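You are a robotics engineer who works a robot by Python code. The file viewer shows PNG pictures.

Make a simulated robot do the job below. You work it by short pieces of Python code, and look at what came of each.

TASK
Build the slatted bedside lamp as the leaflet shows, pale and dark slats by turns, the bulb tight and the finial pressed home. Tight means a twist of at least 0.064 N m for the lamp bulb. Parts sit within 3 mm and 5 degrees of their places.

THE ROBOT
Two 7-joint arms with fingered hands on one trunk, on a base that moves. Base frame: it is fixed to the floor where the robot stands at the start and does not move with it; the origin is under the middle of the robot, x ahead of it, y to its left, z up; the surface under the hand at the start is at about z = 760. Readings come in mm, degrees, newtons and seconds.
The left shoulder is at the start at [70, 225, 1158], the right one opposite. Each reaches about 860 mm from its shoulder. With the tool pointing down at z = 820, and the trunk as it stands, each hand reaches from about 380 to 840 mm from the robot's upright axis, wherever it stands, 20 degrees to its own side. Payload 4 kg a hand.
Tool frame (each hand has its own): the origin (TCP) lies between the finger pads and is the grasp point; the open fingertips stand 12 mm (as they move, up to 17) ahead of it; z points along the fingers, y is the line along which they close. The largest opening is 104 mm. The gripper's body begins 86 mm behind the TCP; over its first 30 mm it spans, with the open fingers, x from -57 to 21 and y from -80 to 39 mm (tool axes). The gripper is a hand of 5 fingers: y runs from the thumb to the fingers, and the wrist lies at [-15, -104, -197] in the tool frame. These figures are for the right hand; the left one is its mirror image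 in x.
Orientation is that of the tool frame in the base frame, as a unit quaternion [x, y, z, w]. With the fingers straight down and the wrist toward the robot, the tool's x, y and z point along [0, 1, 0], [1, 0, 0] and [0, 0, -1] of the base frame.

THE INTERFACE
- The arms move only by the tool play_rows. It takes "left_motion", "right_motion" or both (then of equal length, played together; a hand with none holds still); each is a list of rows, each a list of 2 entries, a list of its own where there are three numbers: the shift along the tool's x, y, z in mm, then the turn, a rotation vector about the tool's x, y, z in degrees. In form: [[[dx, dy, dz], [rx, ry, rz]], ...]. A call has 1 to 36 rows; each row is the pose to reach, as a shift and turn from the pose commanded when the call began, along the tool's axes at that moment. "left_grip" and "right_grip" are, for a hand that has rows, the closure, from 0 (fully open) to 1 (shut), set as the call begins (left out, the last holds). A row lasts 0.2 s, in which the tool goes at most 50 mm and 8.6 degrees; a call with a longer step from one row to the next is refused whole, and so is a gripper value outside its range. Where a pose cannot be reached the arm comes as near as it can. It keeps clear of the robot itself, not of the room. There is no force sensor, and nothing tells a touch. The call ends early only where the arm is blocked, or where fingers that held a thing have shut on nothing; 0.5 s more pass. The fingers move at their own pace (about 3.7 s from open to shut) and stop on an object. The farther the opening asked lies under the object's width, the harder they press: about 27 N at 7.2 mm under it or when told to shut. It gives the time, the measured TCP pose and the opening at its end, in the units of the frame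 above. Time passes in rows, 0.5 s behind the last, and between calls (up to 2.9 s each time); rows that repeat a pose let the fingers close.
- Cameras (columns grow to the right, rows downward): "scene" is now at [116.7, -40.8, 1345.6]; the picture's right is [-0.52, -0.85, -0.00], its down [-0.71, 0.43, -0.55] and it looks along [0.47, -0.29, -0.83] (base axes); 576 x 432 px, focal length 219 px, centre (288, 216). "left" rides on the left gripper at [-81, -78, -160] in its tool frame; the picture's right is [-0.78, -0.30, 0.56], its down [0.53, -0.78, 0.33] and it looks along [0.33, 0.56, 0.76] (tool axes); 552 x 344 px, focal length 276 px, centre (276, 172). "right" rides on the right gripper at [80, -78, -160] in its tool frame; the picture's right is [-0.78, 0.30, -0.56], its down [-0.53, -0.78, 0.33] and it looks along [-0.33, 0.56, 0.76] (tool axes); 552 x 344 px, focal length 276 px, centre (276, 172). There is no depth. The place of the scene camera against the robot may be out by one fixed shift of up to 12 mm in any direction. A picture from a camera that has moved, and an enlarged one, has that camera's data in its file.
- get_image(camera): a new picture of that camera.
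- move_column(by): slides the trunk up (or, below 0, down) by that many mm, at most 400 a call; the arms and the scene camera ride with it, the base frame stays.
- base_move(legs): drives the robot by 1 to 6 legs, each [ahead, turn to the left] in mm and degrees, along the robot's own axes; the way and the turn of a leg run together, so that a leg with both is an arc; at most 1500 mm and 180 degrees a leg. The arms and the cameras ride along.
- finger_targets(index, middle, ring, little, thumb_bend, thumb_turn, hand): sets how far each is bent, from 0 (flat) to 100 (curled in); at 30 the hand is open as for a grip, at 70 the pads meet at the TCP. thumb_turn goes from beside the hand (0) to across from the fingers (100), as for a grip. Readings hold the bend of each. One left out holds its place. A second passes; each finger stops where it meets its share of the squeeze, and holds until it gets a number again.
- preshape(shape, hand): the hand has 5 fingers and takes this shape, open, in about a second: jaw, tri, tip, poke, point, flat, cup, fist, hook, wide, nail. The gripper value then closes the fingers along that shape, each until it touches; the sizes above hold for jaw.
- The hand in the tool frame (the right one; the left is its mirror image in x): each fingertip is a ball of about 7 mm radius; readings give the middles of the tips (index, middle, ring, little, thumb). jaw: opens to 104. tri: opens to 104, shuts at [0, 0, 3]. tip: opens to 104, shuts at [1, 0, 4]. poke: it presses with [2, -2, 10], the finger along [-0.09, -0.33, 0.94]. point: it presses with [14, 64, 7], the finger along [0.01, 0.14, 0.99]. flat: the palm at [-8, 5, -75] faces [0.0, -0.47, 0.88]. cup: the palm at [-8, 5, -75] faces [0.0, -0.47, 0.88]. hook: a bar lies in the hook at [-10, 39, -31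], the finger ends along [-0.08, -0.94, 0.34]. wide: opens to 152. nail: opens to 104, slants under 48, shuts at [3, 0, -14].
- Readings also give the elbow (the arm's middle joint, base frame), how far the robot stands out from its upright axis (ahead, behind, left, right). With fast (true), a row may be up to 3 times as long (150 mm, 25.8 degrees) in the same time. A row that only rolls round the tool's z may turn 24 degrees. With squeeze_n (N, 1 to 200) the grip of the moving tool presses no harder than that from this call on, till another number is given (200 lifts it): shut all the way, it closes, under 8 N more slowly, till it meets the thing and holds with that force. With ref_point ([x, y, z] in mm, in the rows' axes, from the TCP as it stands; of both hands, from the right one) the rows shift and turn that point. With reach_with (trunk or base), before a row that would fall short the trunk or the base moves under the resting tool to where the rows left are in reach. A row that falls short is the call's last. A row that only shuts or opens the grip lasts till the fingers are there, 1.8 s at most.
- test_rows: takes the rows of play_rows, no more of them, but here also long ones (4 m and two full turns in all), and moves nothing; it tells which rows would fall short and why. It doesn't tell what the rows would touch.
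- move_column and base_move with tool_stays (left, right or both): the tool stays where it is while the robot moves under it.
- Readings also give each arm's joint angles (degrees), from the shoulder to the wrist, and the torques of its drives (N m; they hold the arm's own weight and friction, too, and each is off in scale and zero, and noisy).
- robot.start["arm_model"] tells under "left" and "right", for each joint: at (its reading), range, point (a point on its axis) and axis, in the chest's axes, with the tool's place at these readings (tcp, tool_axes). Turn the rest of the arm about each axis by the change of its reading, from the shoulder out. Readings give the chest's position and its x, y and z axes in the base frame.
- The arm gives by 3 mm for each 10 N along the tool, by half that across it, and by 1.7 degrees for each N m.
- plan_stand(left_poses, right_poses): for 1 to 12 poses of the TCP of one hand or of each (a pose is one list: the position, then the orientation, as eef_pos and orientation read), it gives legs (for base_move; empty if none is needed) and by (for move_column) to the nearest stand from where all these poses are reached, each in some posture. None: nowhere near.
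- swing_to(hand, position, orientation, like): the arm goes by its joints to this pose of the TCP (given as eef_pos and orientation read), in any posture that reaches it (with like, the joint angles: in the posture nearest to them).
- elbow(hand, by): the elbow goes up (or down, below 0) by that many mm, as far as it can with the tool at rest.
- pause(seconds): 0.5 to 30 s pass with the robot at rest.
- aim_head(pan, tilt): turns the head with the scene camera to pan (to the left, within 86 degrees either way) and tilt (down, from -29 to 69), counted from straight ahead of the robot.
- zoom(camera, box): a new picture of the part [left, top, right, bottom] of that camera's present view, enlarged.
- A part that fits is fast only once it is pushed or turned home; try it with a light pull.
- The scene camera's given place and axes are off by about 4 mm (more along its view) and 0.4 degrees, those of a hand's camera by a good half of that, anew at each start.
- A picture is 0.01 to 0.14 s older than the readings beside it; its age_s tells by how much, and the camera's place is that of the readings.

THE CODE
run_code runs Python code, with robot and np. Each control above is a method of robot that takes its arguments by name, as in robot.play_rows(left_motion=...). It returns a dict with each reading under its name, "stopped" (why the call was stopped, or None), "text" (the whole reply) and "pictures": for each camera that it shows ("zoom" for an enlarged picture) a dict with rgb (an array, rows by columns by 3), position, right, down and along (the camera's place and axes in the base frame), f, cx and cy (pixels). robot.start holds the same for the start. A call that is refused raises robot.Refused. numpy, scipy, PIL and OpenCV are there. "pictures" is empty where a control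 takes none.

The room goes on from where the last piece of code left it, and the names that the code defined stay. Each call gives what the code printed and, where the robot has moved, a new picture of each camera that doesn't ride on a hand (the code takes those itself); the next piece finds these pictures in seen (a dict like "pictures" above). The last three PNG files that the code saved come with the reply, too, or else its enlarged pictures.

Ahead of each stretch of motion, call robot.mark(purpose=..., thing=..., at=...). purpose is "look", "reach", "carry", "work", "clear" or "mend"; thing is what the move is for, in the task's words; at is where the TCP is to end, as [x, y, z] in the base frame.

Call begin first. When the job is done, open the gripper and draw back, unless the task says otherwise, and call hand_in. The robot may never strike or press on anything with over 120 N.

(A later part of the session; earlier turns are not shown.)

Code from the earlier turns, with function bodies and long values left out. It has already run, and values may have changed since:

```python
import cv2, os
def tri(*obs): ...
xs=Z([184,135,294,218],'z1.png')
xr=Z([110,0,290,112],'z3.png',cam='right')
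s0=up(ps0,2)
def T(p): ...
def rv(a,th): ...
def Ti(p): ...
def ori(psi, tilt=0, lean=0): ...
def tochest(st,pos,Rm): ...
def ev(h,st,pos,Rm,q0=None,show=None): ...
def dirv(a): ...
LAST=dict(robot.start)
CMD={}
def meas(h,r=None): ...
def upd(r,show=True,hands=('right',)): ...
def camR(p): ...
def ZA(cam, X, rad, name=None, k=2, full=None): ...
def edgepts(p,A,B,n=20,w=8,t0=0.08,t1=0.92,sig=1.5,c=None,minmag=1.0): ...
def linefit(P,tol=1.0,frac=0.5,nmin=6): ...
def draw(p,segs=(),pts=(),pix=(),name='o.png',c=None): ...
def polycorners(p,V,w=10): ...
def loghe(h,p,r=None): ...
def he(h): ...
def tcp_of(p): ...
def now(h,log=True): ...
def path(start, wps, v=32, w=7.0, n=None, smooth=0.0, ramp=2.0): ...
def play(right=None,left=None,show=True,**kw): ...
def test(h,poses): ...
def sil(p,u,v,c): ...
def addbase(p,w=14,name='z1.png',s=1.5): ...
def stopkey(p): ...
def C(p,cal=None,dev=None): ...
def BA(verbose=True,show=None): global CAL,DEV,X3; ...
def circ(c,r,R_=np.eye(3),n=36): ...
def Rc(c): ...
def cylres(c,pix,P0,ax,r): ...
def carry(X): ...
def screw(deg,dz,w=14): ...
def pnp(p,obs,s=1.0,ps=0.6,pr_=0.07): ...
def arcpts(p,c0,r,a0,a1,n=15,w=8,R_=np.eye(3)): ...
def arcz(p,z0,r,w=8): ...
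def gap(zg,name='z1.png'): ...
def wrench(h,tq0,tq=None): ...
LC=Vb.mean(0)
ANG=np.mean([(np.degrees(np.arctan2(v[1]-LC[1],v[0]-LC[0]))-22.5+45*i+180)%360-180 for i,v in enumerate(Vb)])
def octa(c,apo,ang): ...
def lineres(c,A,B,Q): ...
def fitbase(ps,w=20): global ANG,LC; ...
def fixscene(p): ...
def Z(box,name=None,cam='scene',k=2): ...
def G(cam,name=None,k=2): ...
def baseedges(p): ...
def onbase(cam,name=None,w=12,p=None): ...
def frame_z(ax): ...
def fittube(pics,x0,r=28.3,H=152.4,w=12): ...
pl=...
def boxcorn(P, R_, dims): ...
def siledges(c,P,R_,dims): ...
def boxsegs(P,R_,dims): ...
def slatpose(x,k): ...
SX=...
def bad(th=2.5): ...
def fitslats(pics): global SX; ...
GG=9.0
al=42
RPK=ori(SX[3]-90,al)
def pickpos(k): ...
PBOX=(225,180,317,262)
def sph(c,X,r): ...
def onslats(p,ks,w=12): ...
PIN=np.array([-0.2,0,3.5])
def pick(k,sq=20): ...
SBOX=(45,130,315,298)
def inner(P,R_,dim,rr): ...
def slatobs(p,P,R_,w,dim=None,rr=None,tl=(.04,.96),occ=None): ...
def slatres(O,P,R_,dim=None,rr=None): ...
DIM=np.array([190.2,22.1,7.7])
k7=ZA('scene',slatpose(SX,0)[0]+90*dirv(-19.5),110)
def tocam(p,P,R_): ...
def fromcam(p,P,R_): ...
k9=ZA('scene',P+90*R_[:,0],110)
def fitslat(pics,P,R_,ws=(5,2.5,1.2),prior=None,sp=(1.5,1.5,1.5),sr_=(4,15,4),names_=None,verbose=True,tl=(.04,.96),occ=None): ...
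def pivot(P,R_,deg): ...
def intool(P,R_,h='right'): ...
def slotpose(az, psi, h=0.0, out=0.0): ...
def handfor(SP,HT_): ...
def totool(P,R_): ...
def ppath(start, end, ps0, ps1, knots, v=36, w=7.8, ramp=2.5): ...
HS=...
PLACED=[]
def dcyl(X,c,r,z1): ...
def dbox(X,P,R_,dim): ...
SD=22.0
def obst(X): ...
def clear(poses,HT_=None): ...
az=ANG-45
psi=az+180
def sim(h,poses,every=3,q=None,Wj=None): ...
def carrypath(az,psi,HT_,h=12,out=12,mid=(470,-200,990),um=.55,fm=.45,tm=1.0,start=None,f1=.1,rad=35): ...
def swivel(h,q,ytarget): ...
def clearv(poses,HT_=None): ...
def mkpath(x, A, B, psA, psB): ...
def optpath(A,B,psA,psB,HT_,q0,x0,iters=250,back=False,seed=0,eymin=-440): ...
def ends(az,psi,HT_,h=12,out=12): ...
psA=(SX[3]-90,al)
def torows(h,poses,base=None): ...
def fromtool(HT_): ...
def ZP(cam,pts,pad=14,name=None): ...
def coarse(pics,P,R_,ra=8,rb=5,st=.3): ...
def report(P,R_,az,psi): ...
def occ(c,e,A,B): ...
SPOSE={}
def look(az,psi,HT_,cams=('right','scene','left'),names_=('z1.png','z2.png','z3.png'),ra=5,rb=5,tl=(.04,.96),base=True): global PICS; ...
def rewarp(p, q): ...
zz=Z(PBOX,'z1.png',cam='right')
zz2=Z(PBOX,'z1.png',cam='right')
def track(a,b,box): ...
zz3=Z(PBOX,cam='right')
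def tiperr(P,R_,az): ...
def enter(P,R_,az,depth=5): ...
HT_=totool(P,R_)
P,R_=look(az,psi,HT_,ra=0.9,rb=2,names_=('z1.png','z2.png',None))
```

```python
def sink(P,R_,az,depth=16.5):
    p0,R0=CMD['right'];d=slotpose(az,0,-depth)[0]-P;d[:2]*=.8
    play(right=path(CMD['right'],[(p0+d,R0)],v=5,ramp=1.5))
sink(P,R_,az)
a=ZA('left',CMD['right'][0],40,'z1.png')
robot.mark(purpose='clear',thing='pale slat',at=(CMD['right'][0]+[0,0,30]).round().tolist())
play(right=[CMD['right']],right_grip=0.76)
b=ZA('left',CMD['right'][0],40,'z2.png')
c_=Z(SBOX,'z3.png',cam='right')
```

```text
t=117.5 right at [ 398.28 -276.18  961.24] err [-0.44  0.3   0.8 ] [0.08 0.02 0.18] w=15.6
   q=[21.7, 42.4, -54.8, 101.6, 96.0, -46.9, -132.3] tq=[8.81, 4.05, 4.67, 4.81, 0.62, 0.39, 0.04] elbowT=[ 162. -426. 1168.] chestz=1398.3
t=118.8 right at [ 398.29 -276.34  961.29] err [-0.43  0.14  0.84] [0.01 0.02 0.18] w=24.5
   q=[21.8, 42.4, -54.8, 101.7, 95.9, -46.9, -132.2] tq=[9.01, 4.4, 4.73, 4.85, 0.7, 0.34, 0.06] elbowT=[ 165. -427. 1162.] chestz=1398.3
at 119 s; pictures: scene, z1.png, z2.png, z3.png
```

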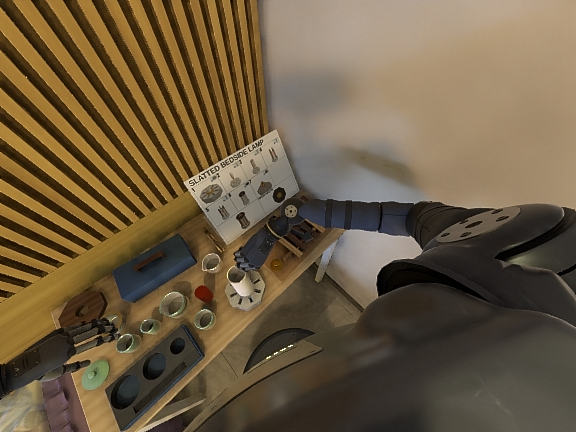

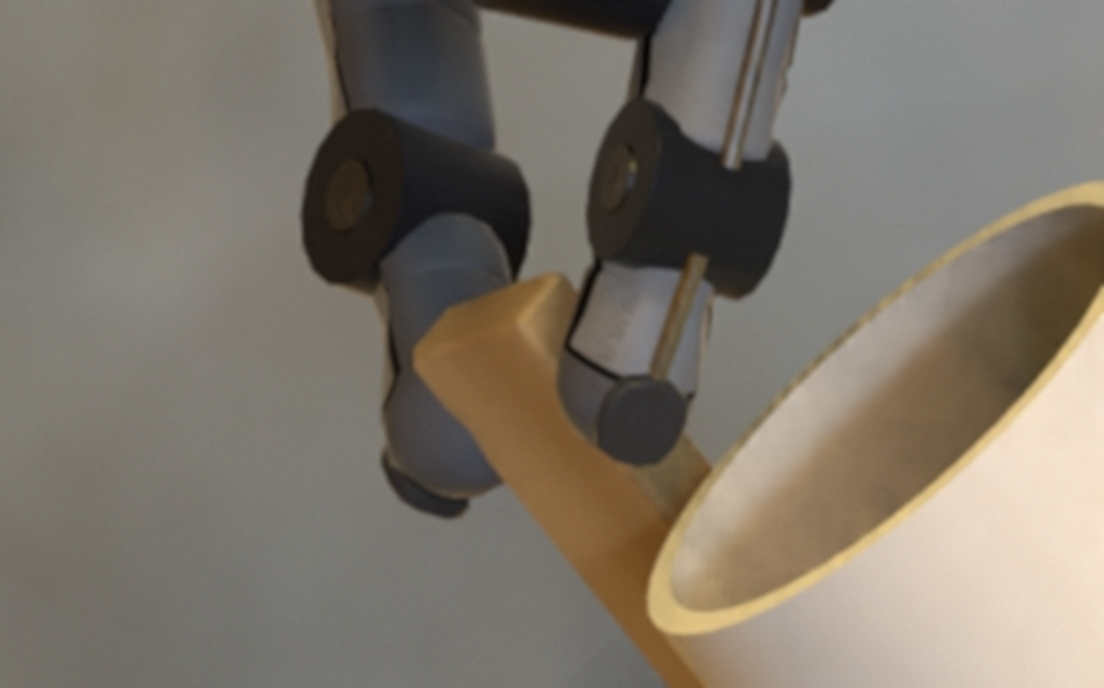

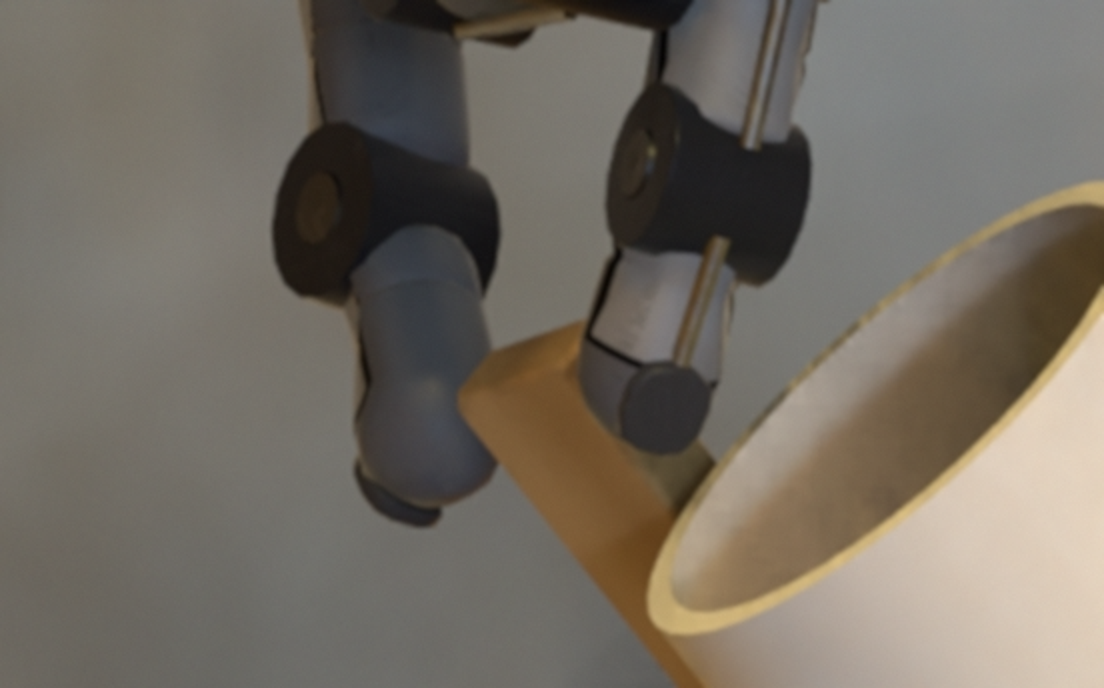

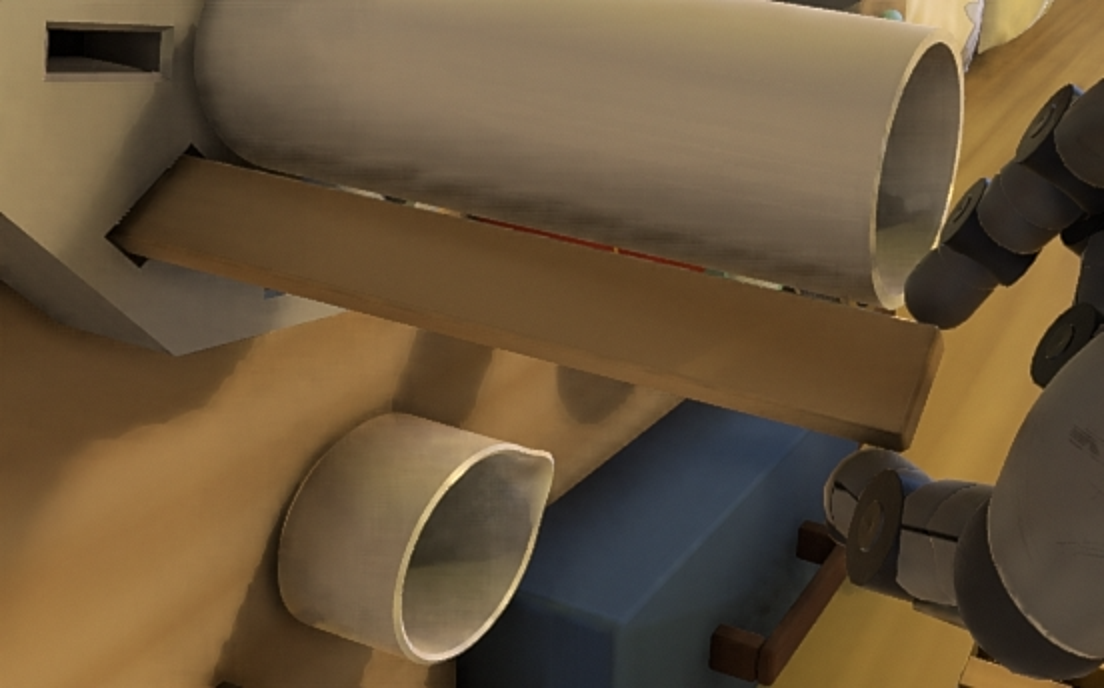

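```python
def standing(az,cams=('right','left'),names_=None,d0=None,base=True):
    if base and 'right' in cams: onbase('right')
    P,R_=SPOSE.get(round(az)) or slotpose(az,az,-(d0 or SD));sv_=list(PLACED);PLACED[:]=[a for a in PLACED if round(a)!=round(az)]
    try:
        pics=[ZP(c,list(boxcorn(P,R_,DIM).values()),12) for c in cams]+[ZP(c,[P+R_[:,0]*15],30) for c in cams]
        P,R_=fitslat(pics,P,R_,ws=(3,1.6,1.0),sp=(3,3,3),sr_=(1.5,1.5,1.5),occ=occ,tl=(.02,.84),names_=names_,verbose=False)
    finally: PLACED[:]=sv_
    d=P-slotpose(az,az,0)[0];e=tiperr(P,R_,az)
    print(round(az),'top (radial,tang)',np.array([d@dirv(az),d@dirv(az+90)]),'depth',round(-d[2],2),'foot',np.array([e@dirv(az),e@dirv(az+90)]));return P,R_
SPOSE[round(az)]=standing(az,names_=[None,None,'z1.png','z2.png']);PLACED.append(az)
LIE={k:slatpose(SX,k) for k in range(8)}
def lying(k,pics,names_=None,ws=(4,2,1.2)):
    P,R_=fitslat(pics,*LIE[k],ws=ws,sp=(2,3,.02),sr_=(.02,.02,2),names_=names_);LIE[k]=(P,R_)
    P0,R0=slatpose(SX,k);print('slat',k,'off its start place',R0.T@(P-P0),round(np.degrees(np.arctan2(R_[1,0],R_[0,0]))-SX[3],2))
lying(1,[k7,k9],names_=[None,'z3.png'])
```

```text
right edges 6 dev [-0.18 -0.64 -0.17  0.04  0.04 -0.01] rms px 0.21 cam [ 242.91 -387.17 1007.  ]
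-80 top (radial,tang) [ 0.02 -0.46] depth 21.69 foot [ 0.03 -0.39]
slat: change [-0.02 -3.57  0.   -0.    0.    2.64] tip [ 438.99 -484.61  779.23] sd [0.09 0.14 0.07] rot sd [0.02 0.02 0.08]
    [('s', 0, 30, 0.09), ('s', 0, 29, -0.02), ('s', 1, 9, -0.04), ('s', 0, 29, -0.0), ('s', 0, 27, 0.1), ('s', 1, 9, 0.05)]
slat 1 off its start place [-0.01 -3.98  0.  ] 2.64
at 119 s; pictures: z1.png, z2.png, z3.png
```

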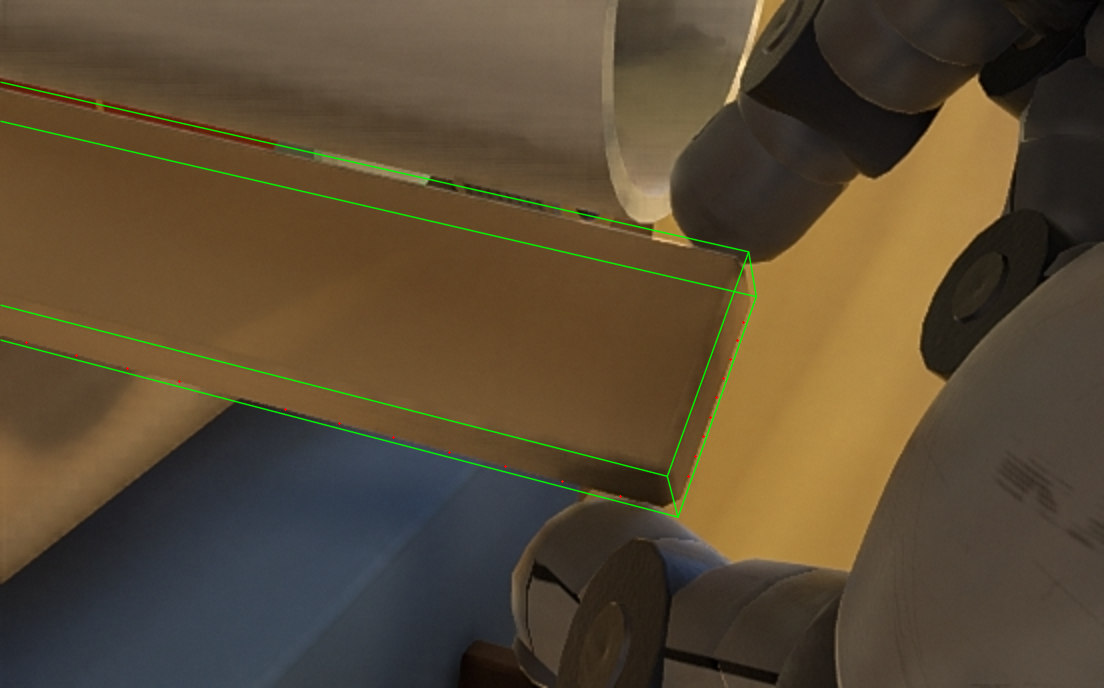

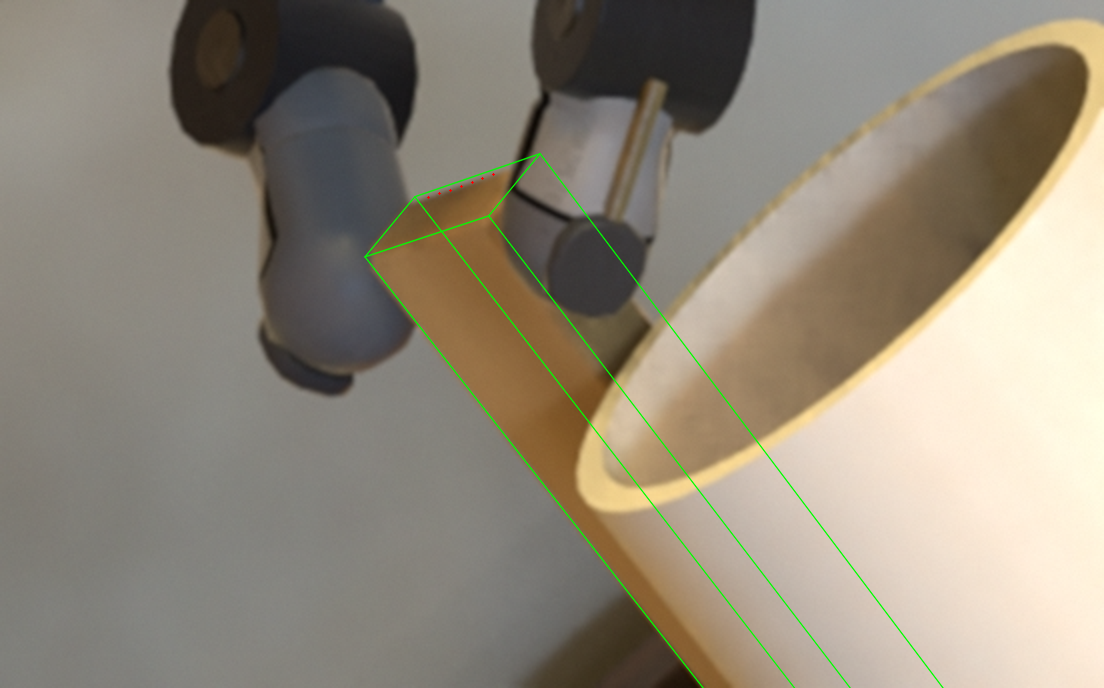

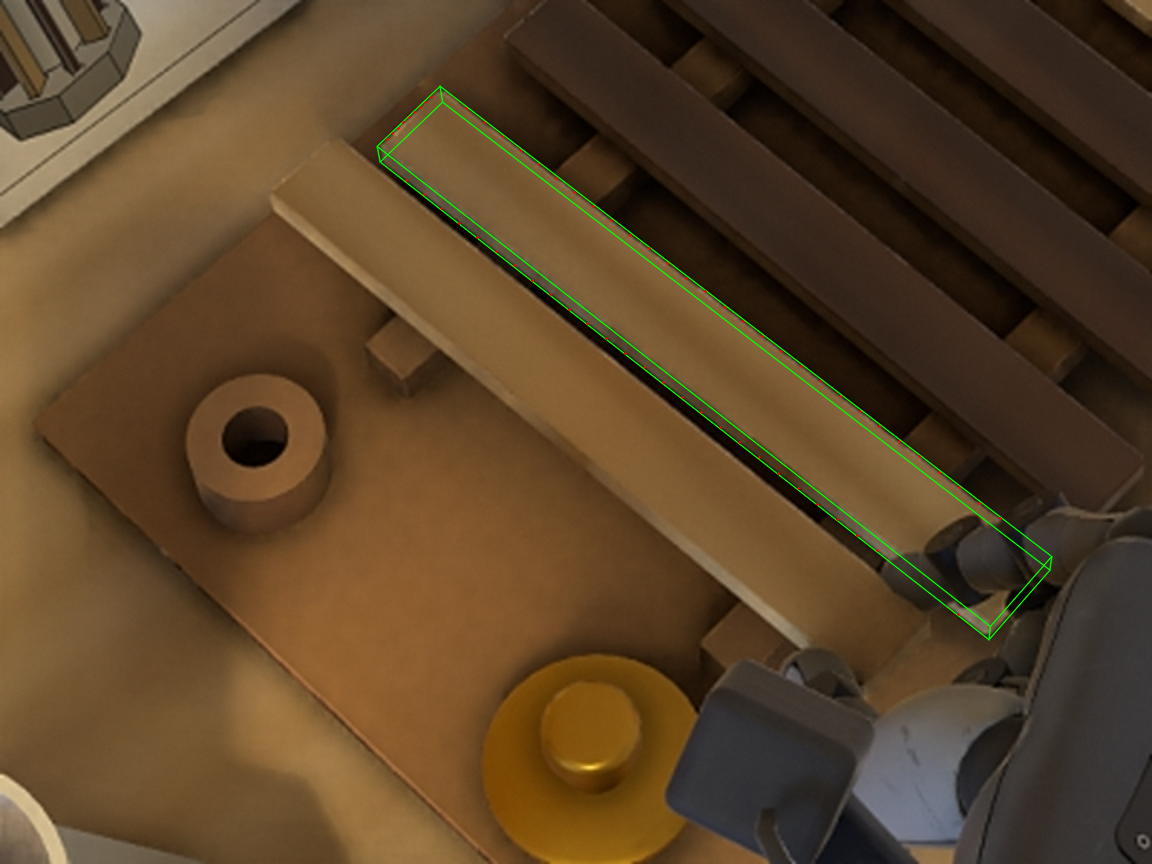

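```python
s0c=C(s0);plc=C(pl)
CAN=tri((s0c,507,399),(plc,620,320))[0];CUP=tri((s0c,483,451),(plc,721,313))[0];JUG=tri((C(xs),985,487),(C(xr),288,355))[0];print(CAN,CUP,JUG)
_obst=obst
def obst(X):
    d=_obst(X);d['can']=dcyl(X,CAN,25,CAN[2]+3);d['jug']=dcyl(X,JUG,42,JUG[2]+3);d['cup']=dcyl(X,CUP,36,CUP[2]+3)
    d['left']=np.linalg.norm(X-Ti([535,270,1000]),axis=1)-85
    return d
SD=21.7;HT0=(np.array([-5.4,0,-3.3]),rv([0,1,0],np.radians(-42.0))@np.diag([1,-1,-1.]));print(HT0[1],HT_[1])
def pickframe(k):
    # TCP pose centred on slat k, the gap to the right neighbour, and the left direction
    P,R_=LIE[k];c=P+R_[:,0]*GG;lf=-RPK[:,1];gap_=99
    if k+1 in LIE: gap_=(c-LIE[k+1][0]-LIE[k+1][1][:,0]*GG)@lf-22.05
    return c-RPK@PIN,gap_,lf
def hoverpose(k,yi=20.0):
    c,g_,lf=pickframe(k);return c+lf*(yi-11-min(g_/2,9))+[0,0,19],RPK
def goback(k,psi,x0,iters=160,yi=20.0,**kw):
    B=(CMD['right'][0]+[0,0,20],CMD['right'][1]);A=hoverpose(k,yi)
    x,pp=optpath(A,B,psA,(psi,al-90),None,LAST['right_joint angles'],x0,iters,back=True)
    p0,R0=CMD['right'];n=len(pp)
    pp=[(p0+[0,0,3],R0),(p0+[0,0,10],R0)]+[(p-[0,0,3*(i==0)],r) for i,(p,r) in enumerate(pp)]
    return pp
del LIE[0]
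pp=goback(1,psi,[480,-270,930,.28,.35,530,-200,1000,.65,.57,5,-15,8,.95,.93])
if test('right',pp):
    robot.mark(purpose='reach',thing='pale slat',at=pickframe(1)[0].round(1).tolist())
    play(right=pp)
def hovercheck(k,ks):
    a=Z((30,60,330,290),cam='right');onslats(a,ks,w=9);c=C(a)
    t=c['position']-RPK@[81.3,-78.3,-161.0];print('TCP by camera - commanded, (along,left,up):',slatpose(SX,0)[1].T@(t-CMD['right'][0]),LAST['right_fingertips'][0],LAST['right_fingertips'][4])
    draw(a,sum([boxsegs(*LIE[j],DIM) for j in LIE],[]),name='z1.png');Z(PBOX,'z2.png',cam='right');return t-CMD['right'][0],a
e_,a_=hovercheck(1,[2,3,4,5,6])
```

```text
[ 510.   -156.29  825.23] [461.36 -91.2  805.57] [ 550.85 -263.77  803.94]
[[ 0.74  0.    0.67]
 [ 0.   -1.    0.  ]
 [ 0.67  0.   -0.74]] [[ 0.74  0.02  0.67]
 [ 0.   -1.    0.03]
 [ 0.67 -0.02 -0.74]]
26.1 33 {'ey': -436, 'er': np.float64(0.0), 'mg': 16, 'j6': 29, 'dq': 15, 'q': array([-24.,  -7.,   1.,  88., -68., -29., 134.])} [ 439.71 -207.54  923.77    0.29    0.53  484.52 -130.4  1001.28    0.69    0.61   10.52   -9.79    9.32    0.93    0.91] {'hand-tube': (27, 0), 'hand-table': (24, 32), 'hand-slats': (11, 0)}
35 rows: every row is in reach
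t=126.3 right at [ 264.51 -427.94  801.84] err [0.02 0.61 0.87] [ 0.1  -0.07  0.05] w=24.6
   q=[-21.8, 10.6, -18.5, 88.7, -60.1, -46.0, 148.0] tq=[1.64, 1.73, 0.53, 5.45, -0.7, -0.15, -0.02] elbowT=[ -10. -229. 1089.] chestz=1398.6
onslats [ 0.78  0.91 -0.87 -0.05 -0.05 -0.01] 17 0.27
TCP by camera - commanded, (along,left,up): [-1.13  1.32  0.33] [-0.3, 20.0, 5.5] [0.2, -19.5, 3.4]
at 126 s; pictures: scene, z1.png, z2.png
```

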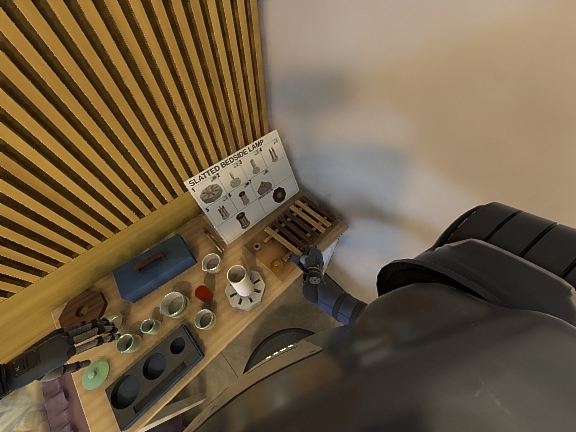

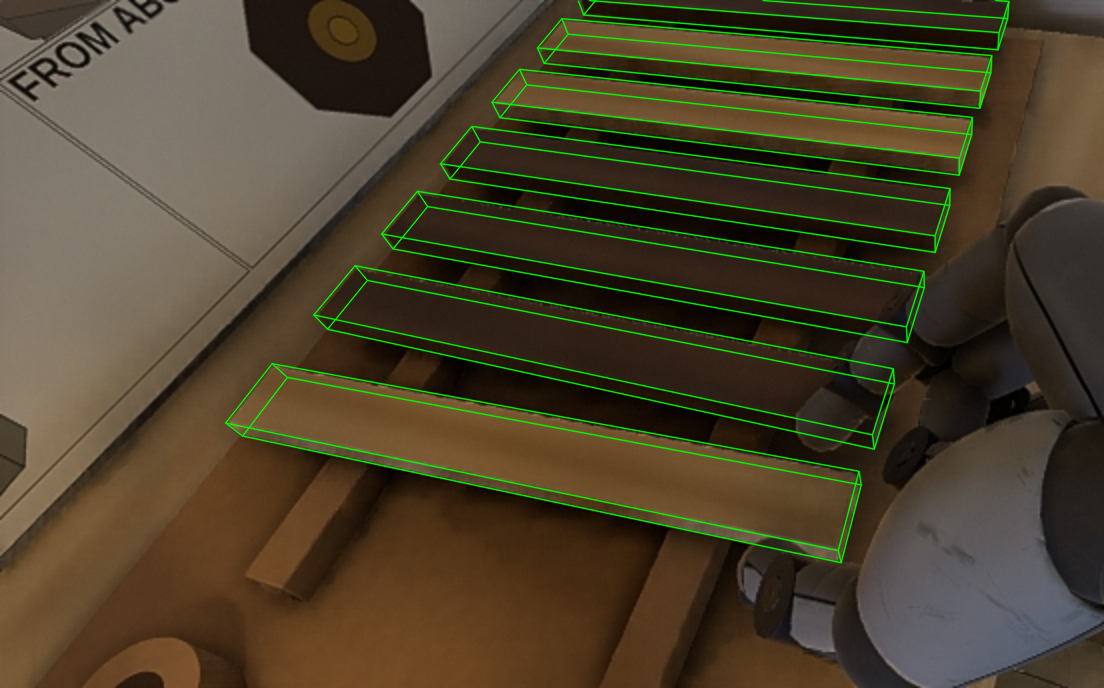

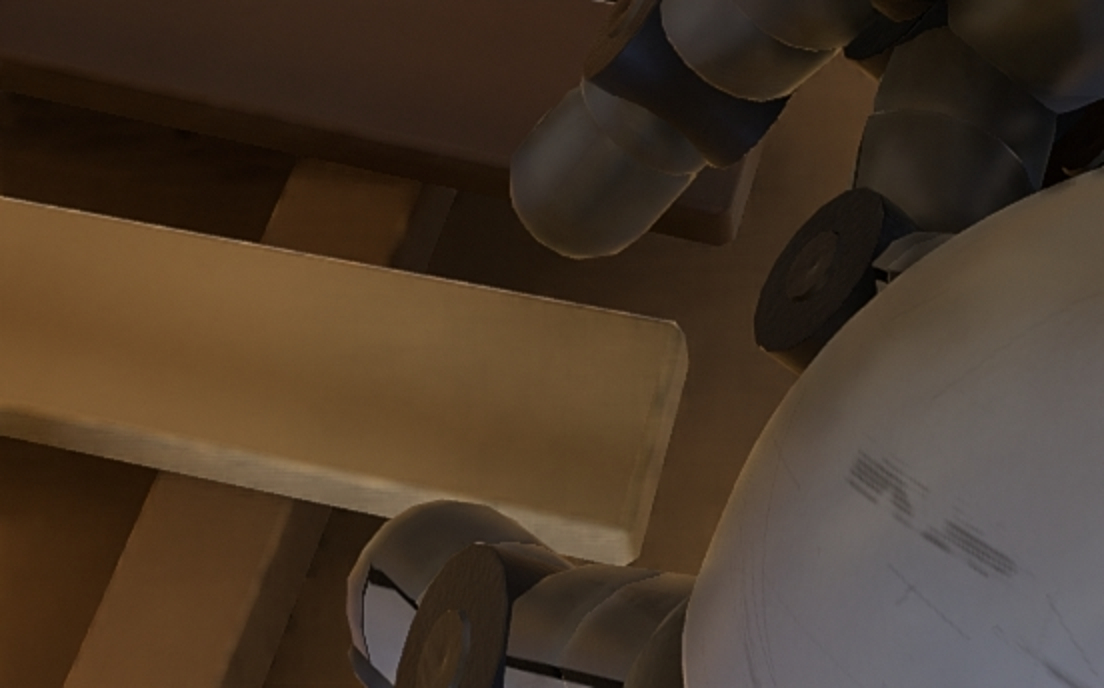

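```python
def pick(k,e,yi=20.2,sq=20):
    c,g_,lf=pickframe(k);c=c-e;up_=np.array([0,0,1.]);print('gap',round(g_,1))
    if g_<18.5:
        h=3.85+1.5+np.sqrt(max(6.8**2-(g_/2)**2,0.25));y0=yi-11-g_/2;y1=yi-11-g_+11.2;push=18.5-g_
        wps=[(c+lf*y0+up_*(h+3),RPK,7),(c+lf*y0+up_*h,RPK,3),(c+lf*(y1+1.0)+up_*(h-.5),RPK,3),(c+lf*y1,RPK,4)]
    else:
        push=0;wps=[(c+lf*.5+up_*11,RPK,7),(c+lf*.5,RPK,6)]
    play(right=path(CMD['right'],wps,ramp=1),show=False)
    Z(PBOX,'z1.png',cam='right')
    play(right=[(c+lf*push,RPK)]*4,right_grip=1.0,squeeze_n=sq)
    print(LAST['right_fingertips'][0],LAST['right_fingertips'][4])
    a=Z((30,60,330,290),cam='right');draw(a,sum([boxsegs(*LIE[j],DIM) for j in LIE],[]),name='z2.png');Z(PBOX,'z3.png',cam='right')
pick(1,e_)
```

```text
gap 11.8
t=129.5 right at [ 266.12 -425.44  781.36] err [-0.21  1.35 -0.27] [0.01 0.1  0.03] w=16.3
   q=[-20.1, 9.5, -18.7, 83.4, -63.4, -44.4, 151.8] tq=[1.43, 0.6, 0.47, 5.59, -0.69, -0.1, -0.02] elbowT=[   4. -224. 1084.] chestz=1398.6
[0.5, 13.4, 3.9] [0.3, -16.0, 2.1]
at 129 s; pictures: scene, z1.png, z2.png, z3.png
```

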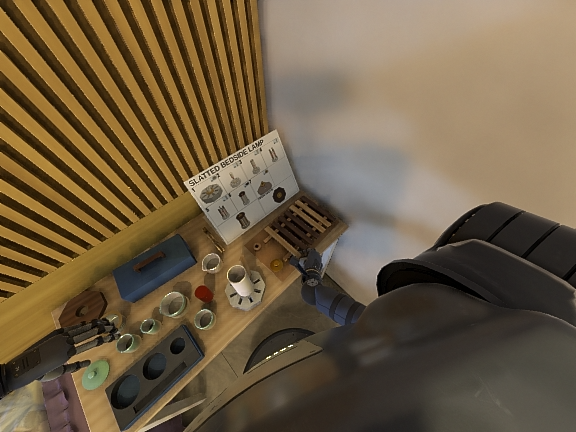

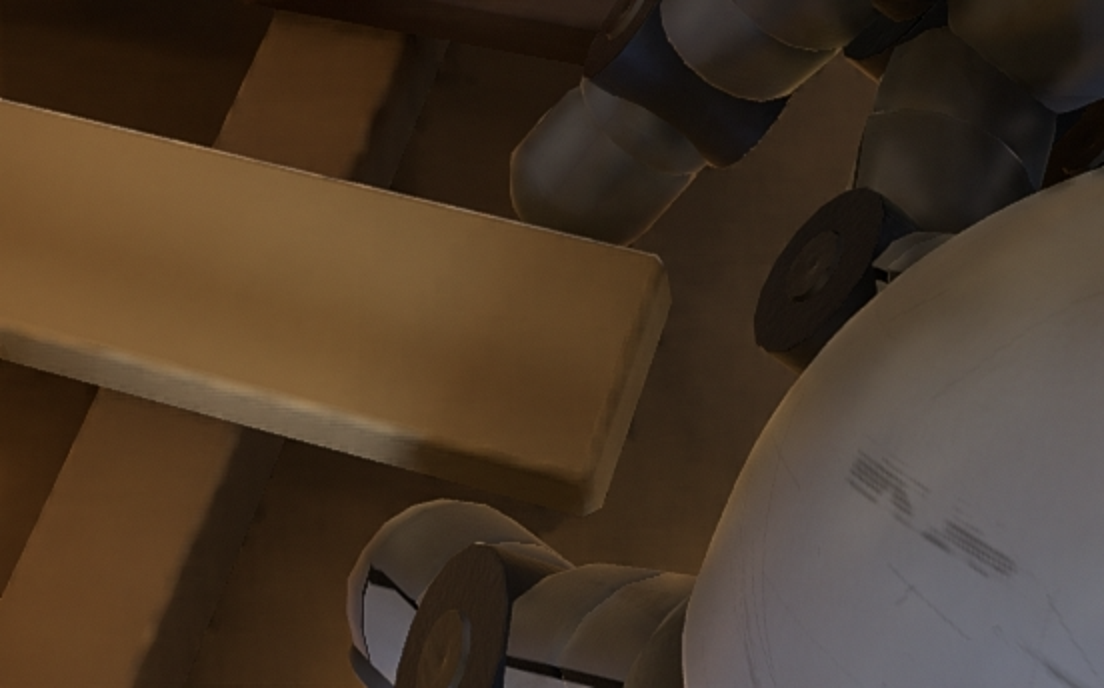

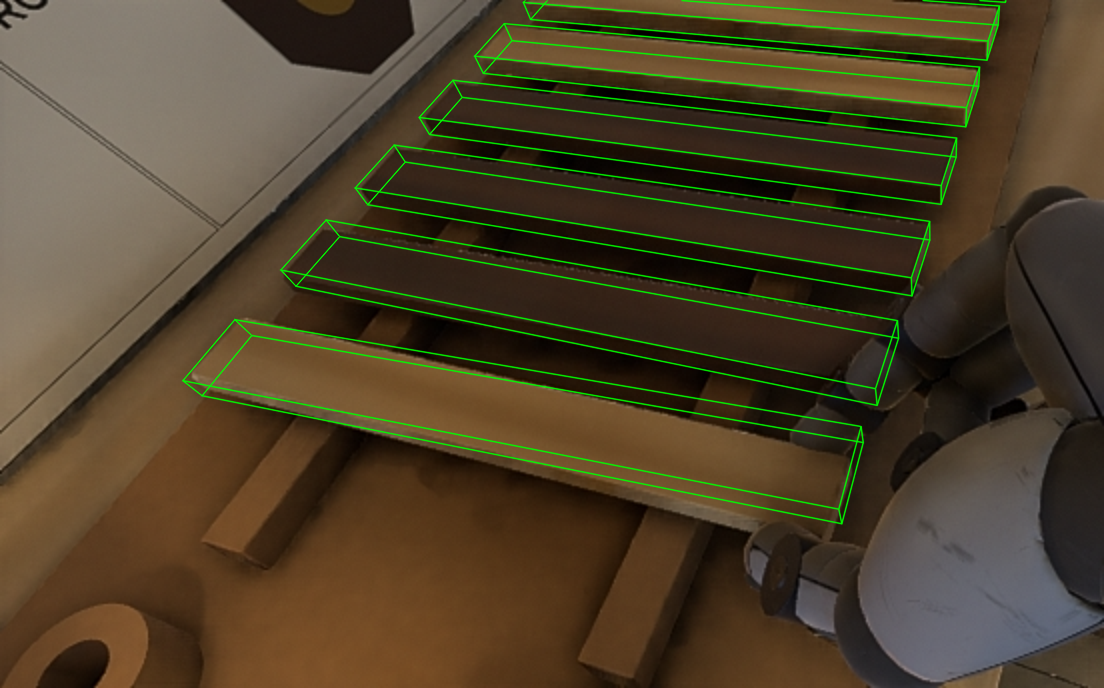

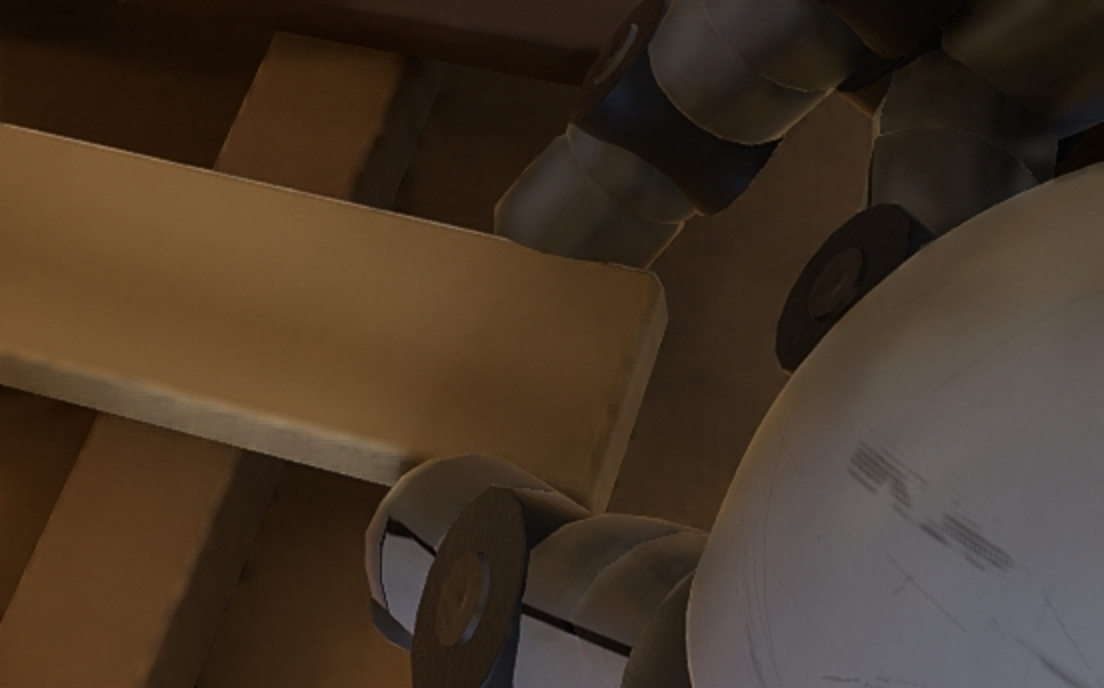

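```python
del LIE[1]
az=ANG+135;psi=az;HT_=HT0
B,psB=ends(az,psi,HT_,8,9)
xa,pa=optpath(CMD['right'],B,psA,psB,HT_,LAST['right_joint angles'],[400,-220,980,.25,.6,350,-110,1000,.6,.8,-25,25,8,.95,.98],260)
print(np.round([T(p) for p,_ in pa[::3]]));test('right',pa)
```

```text
47.7 34 {'ey': -438, 'er': np.float64(0.0), 'mg': 11, 'j6': 5, 'dq': 14, 'q': array([  67.,   39., -120.,  116.,   25.,   -5.,  -35.])} [ 388.37 -235.12  959.44    0.24    0.52  383.42 -109.09  995.09    0.54    0.81  -12.78   23.51    5.48    0.92    0.95] {'hand-tube': (29, 33), 'hand-table': (12, 0), 'slat-tube': (15, 33), 'slat-base': (8, 33), 'slat-table': (21, 0), 'slat-slats': (25, 9)}
[[ 412. -289.  789.]
 [ 408. -280.  863.]
 [ 401. -264.  912.]
 [ 392. -244.  950.]
 [ 383. -214.  972.]
 [ 381. -168.  987.]
 [ 383. -121.  995.]
 [ 385.  -83.  995.]
 [ 388.  -48.  994.]
 [ 393.  -16.  992.]
 [ 403.    2.  989.]
 [ 421.  -15.  985.]]
34 rows: every row is in reach
at 129 s; pictures: scene
```

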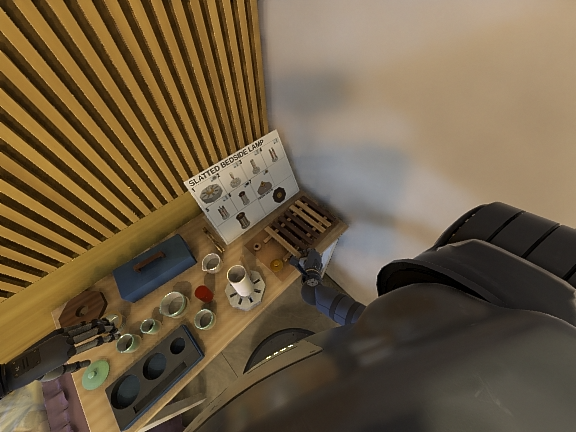

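```python
_obst2=obst
def obst(X):
    d=_obst2(X);d['holder']=dcyl(X,X3['hold'],17,X3['hold'][2])
    if LIE: d['lying']=np.min([dbox(X,*LIE[k],DIM) for k in LIE],0)
    return d
def clearv(poses,HT_=None):
    P_=np.array([p for p,_ in poses]);RR_=np.array([r for _,r in poses]);out={}
    G_={'hand':(P_[:,None]+np.einsum('nij,kj->nki',RR_,HS[:,:3]),HS[:,3])}
    if HT_ is not None:
        q=np.array([[s,w,t] for s in np.linspace(0,DIM[0],12) for w in (-11,11) for t in (-3.9,3.9)])
        X=P_[:,None]+np.einsum('nij,kj->nki',RR_,HT_[0]+q@HT_[1].T);n=RR_@HT_[1][:,2]
        G_['slat']=(X-0.08*(n*n[:,2:3])[:,None,:]*q[None,:,0:1]*np.clip((P_[:,2]-782)/15,0,1)[:,None,None],0)
    for g,(X,r) in G_.items():
        for n,d in obst(X.reshape(-1,3)).items(): out[g+'-'+n]=(d.reshape(len(P_),-1)-r).min(1)
    return out
xa,pa=optpath(CMD['right'],B,psA,psB,HT_,LAST['right_joint angles'],xa,200,seed=3)
if test('right',pa):
    robot.mark(purpose='carry',thing='pale slat',at=handfor(slotpose(az,psi,-16),HT_)[0].round(1).tolist())
    play(right=pa);print(LAST['right_fingertips'])
    P,R_=look(az,psi,HT_,ra=2.1,rb=4.5)
```

```text
50.9 34 {'ey': -440, 'er': np.float64(0.0), 'mg': 10, 'j6': 5, 'dq': 13, 'q': array([  67.,   39., -119.,  116.,   27.,   -5.,  -37.])} [ 385.35 -246.24  953.09    0.26    0.46  383.42  -80.16  999.6     0.59    0.81  -11.35   15.57    7.96    0.92    0.95] {'hand-tube': (29, 33), 'hand-table': (12, 0), 'hand-lying': (3, 0), 'slat-tube': (15, 33), 'slat-base': (8, 33), 'slat-table': (14, 0), 'slat-slats': (28, 9), 'slat-holder': (34, 4), 'slat-lying': (17, 0)}
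34 rows: every row is in reach
t=136.8 right at [ 381.24 -178.95  985.12] err [-0.45 -0.28  0.52] [ 0.21  0.15 -0.03] w=15.8
   q=[66.9, 38.8, -119.4, 116.0, 26.4, -5.1, -36.2] tq=[11.54, 0.46, 4.81, 3.63, 0.06, 1.1, 0.09] elbowT=[ 301. -436. 1285.] chestz=1398.6
[[2.1, 14.9, 4.4], [-7.5, -3.0, -58.1], [-25.1, -3.4, -65.3], [-37.3, -4.4, -71.4], [0.7, -16.1, 2.7]]
right edges 1 dev [ 0.59 -0.7   0.37  0.02  0.03  0.02] rms px 0.16 cam [ 223.17 -284.26 1032.5 ]
coarse [ 0.  -0.6  1.5] 8.28
slat: change [-0.7   0.24  0.35 -0.49 -0.01 -0.5 ] tip [ 381.16 -182.2   801.37] sd [0.07 0.16 0.07] rot sd [0.49 0.06 0.1 ]
    [('r', 0, 17, -0.16), ('r', 0, 25, 0.47), ('r', 1, 8, 0.01), ('r', 1, 9, -0.02), ('s', 0, 7, 0.09), ('l', 0, 29, 0.07), ('l', 0, 30, -0.07), ('l', 1, 8, 0.14), ('l', 1, 9, 0.5), ('r', 0, 13, 0.78), ('r', 1, 9, -0.07), ('l', 0, 8, 0.13), ('l', 0, 9, -0.26), ('l', 1, 8, 0.03)]
tip (radial,tang,up) [5.61 2.27 8.74] rot (twist,pivot,side) [-0.49 -0.61  1.  ]
end in tool [-5.76 -0.07 -3.95] alpha 41.39 side -1.0 width axis [-0.019, -1.0, -0.005] pinch in slat [ 9.1  -0.21 -1.92]
at 137 s; pictures: scene, z1.png, z2.png, z3.png
```

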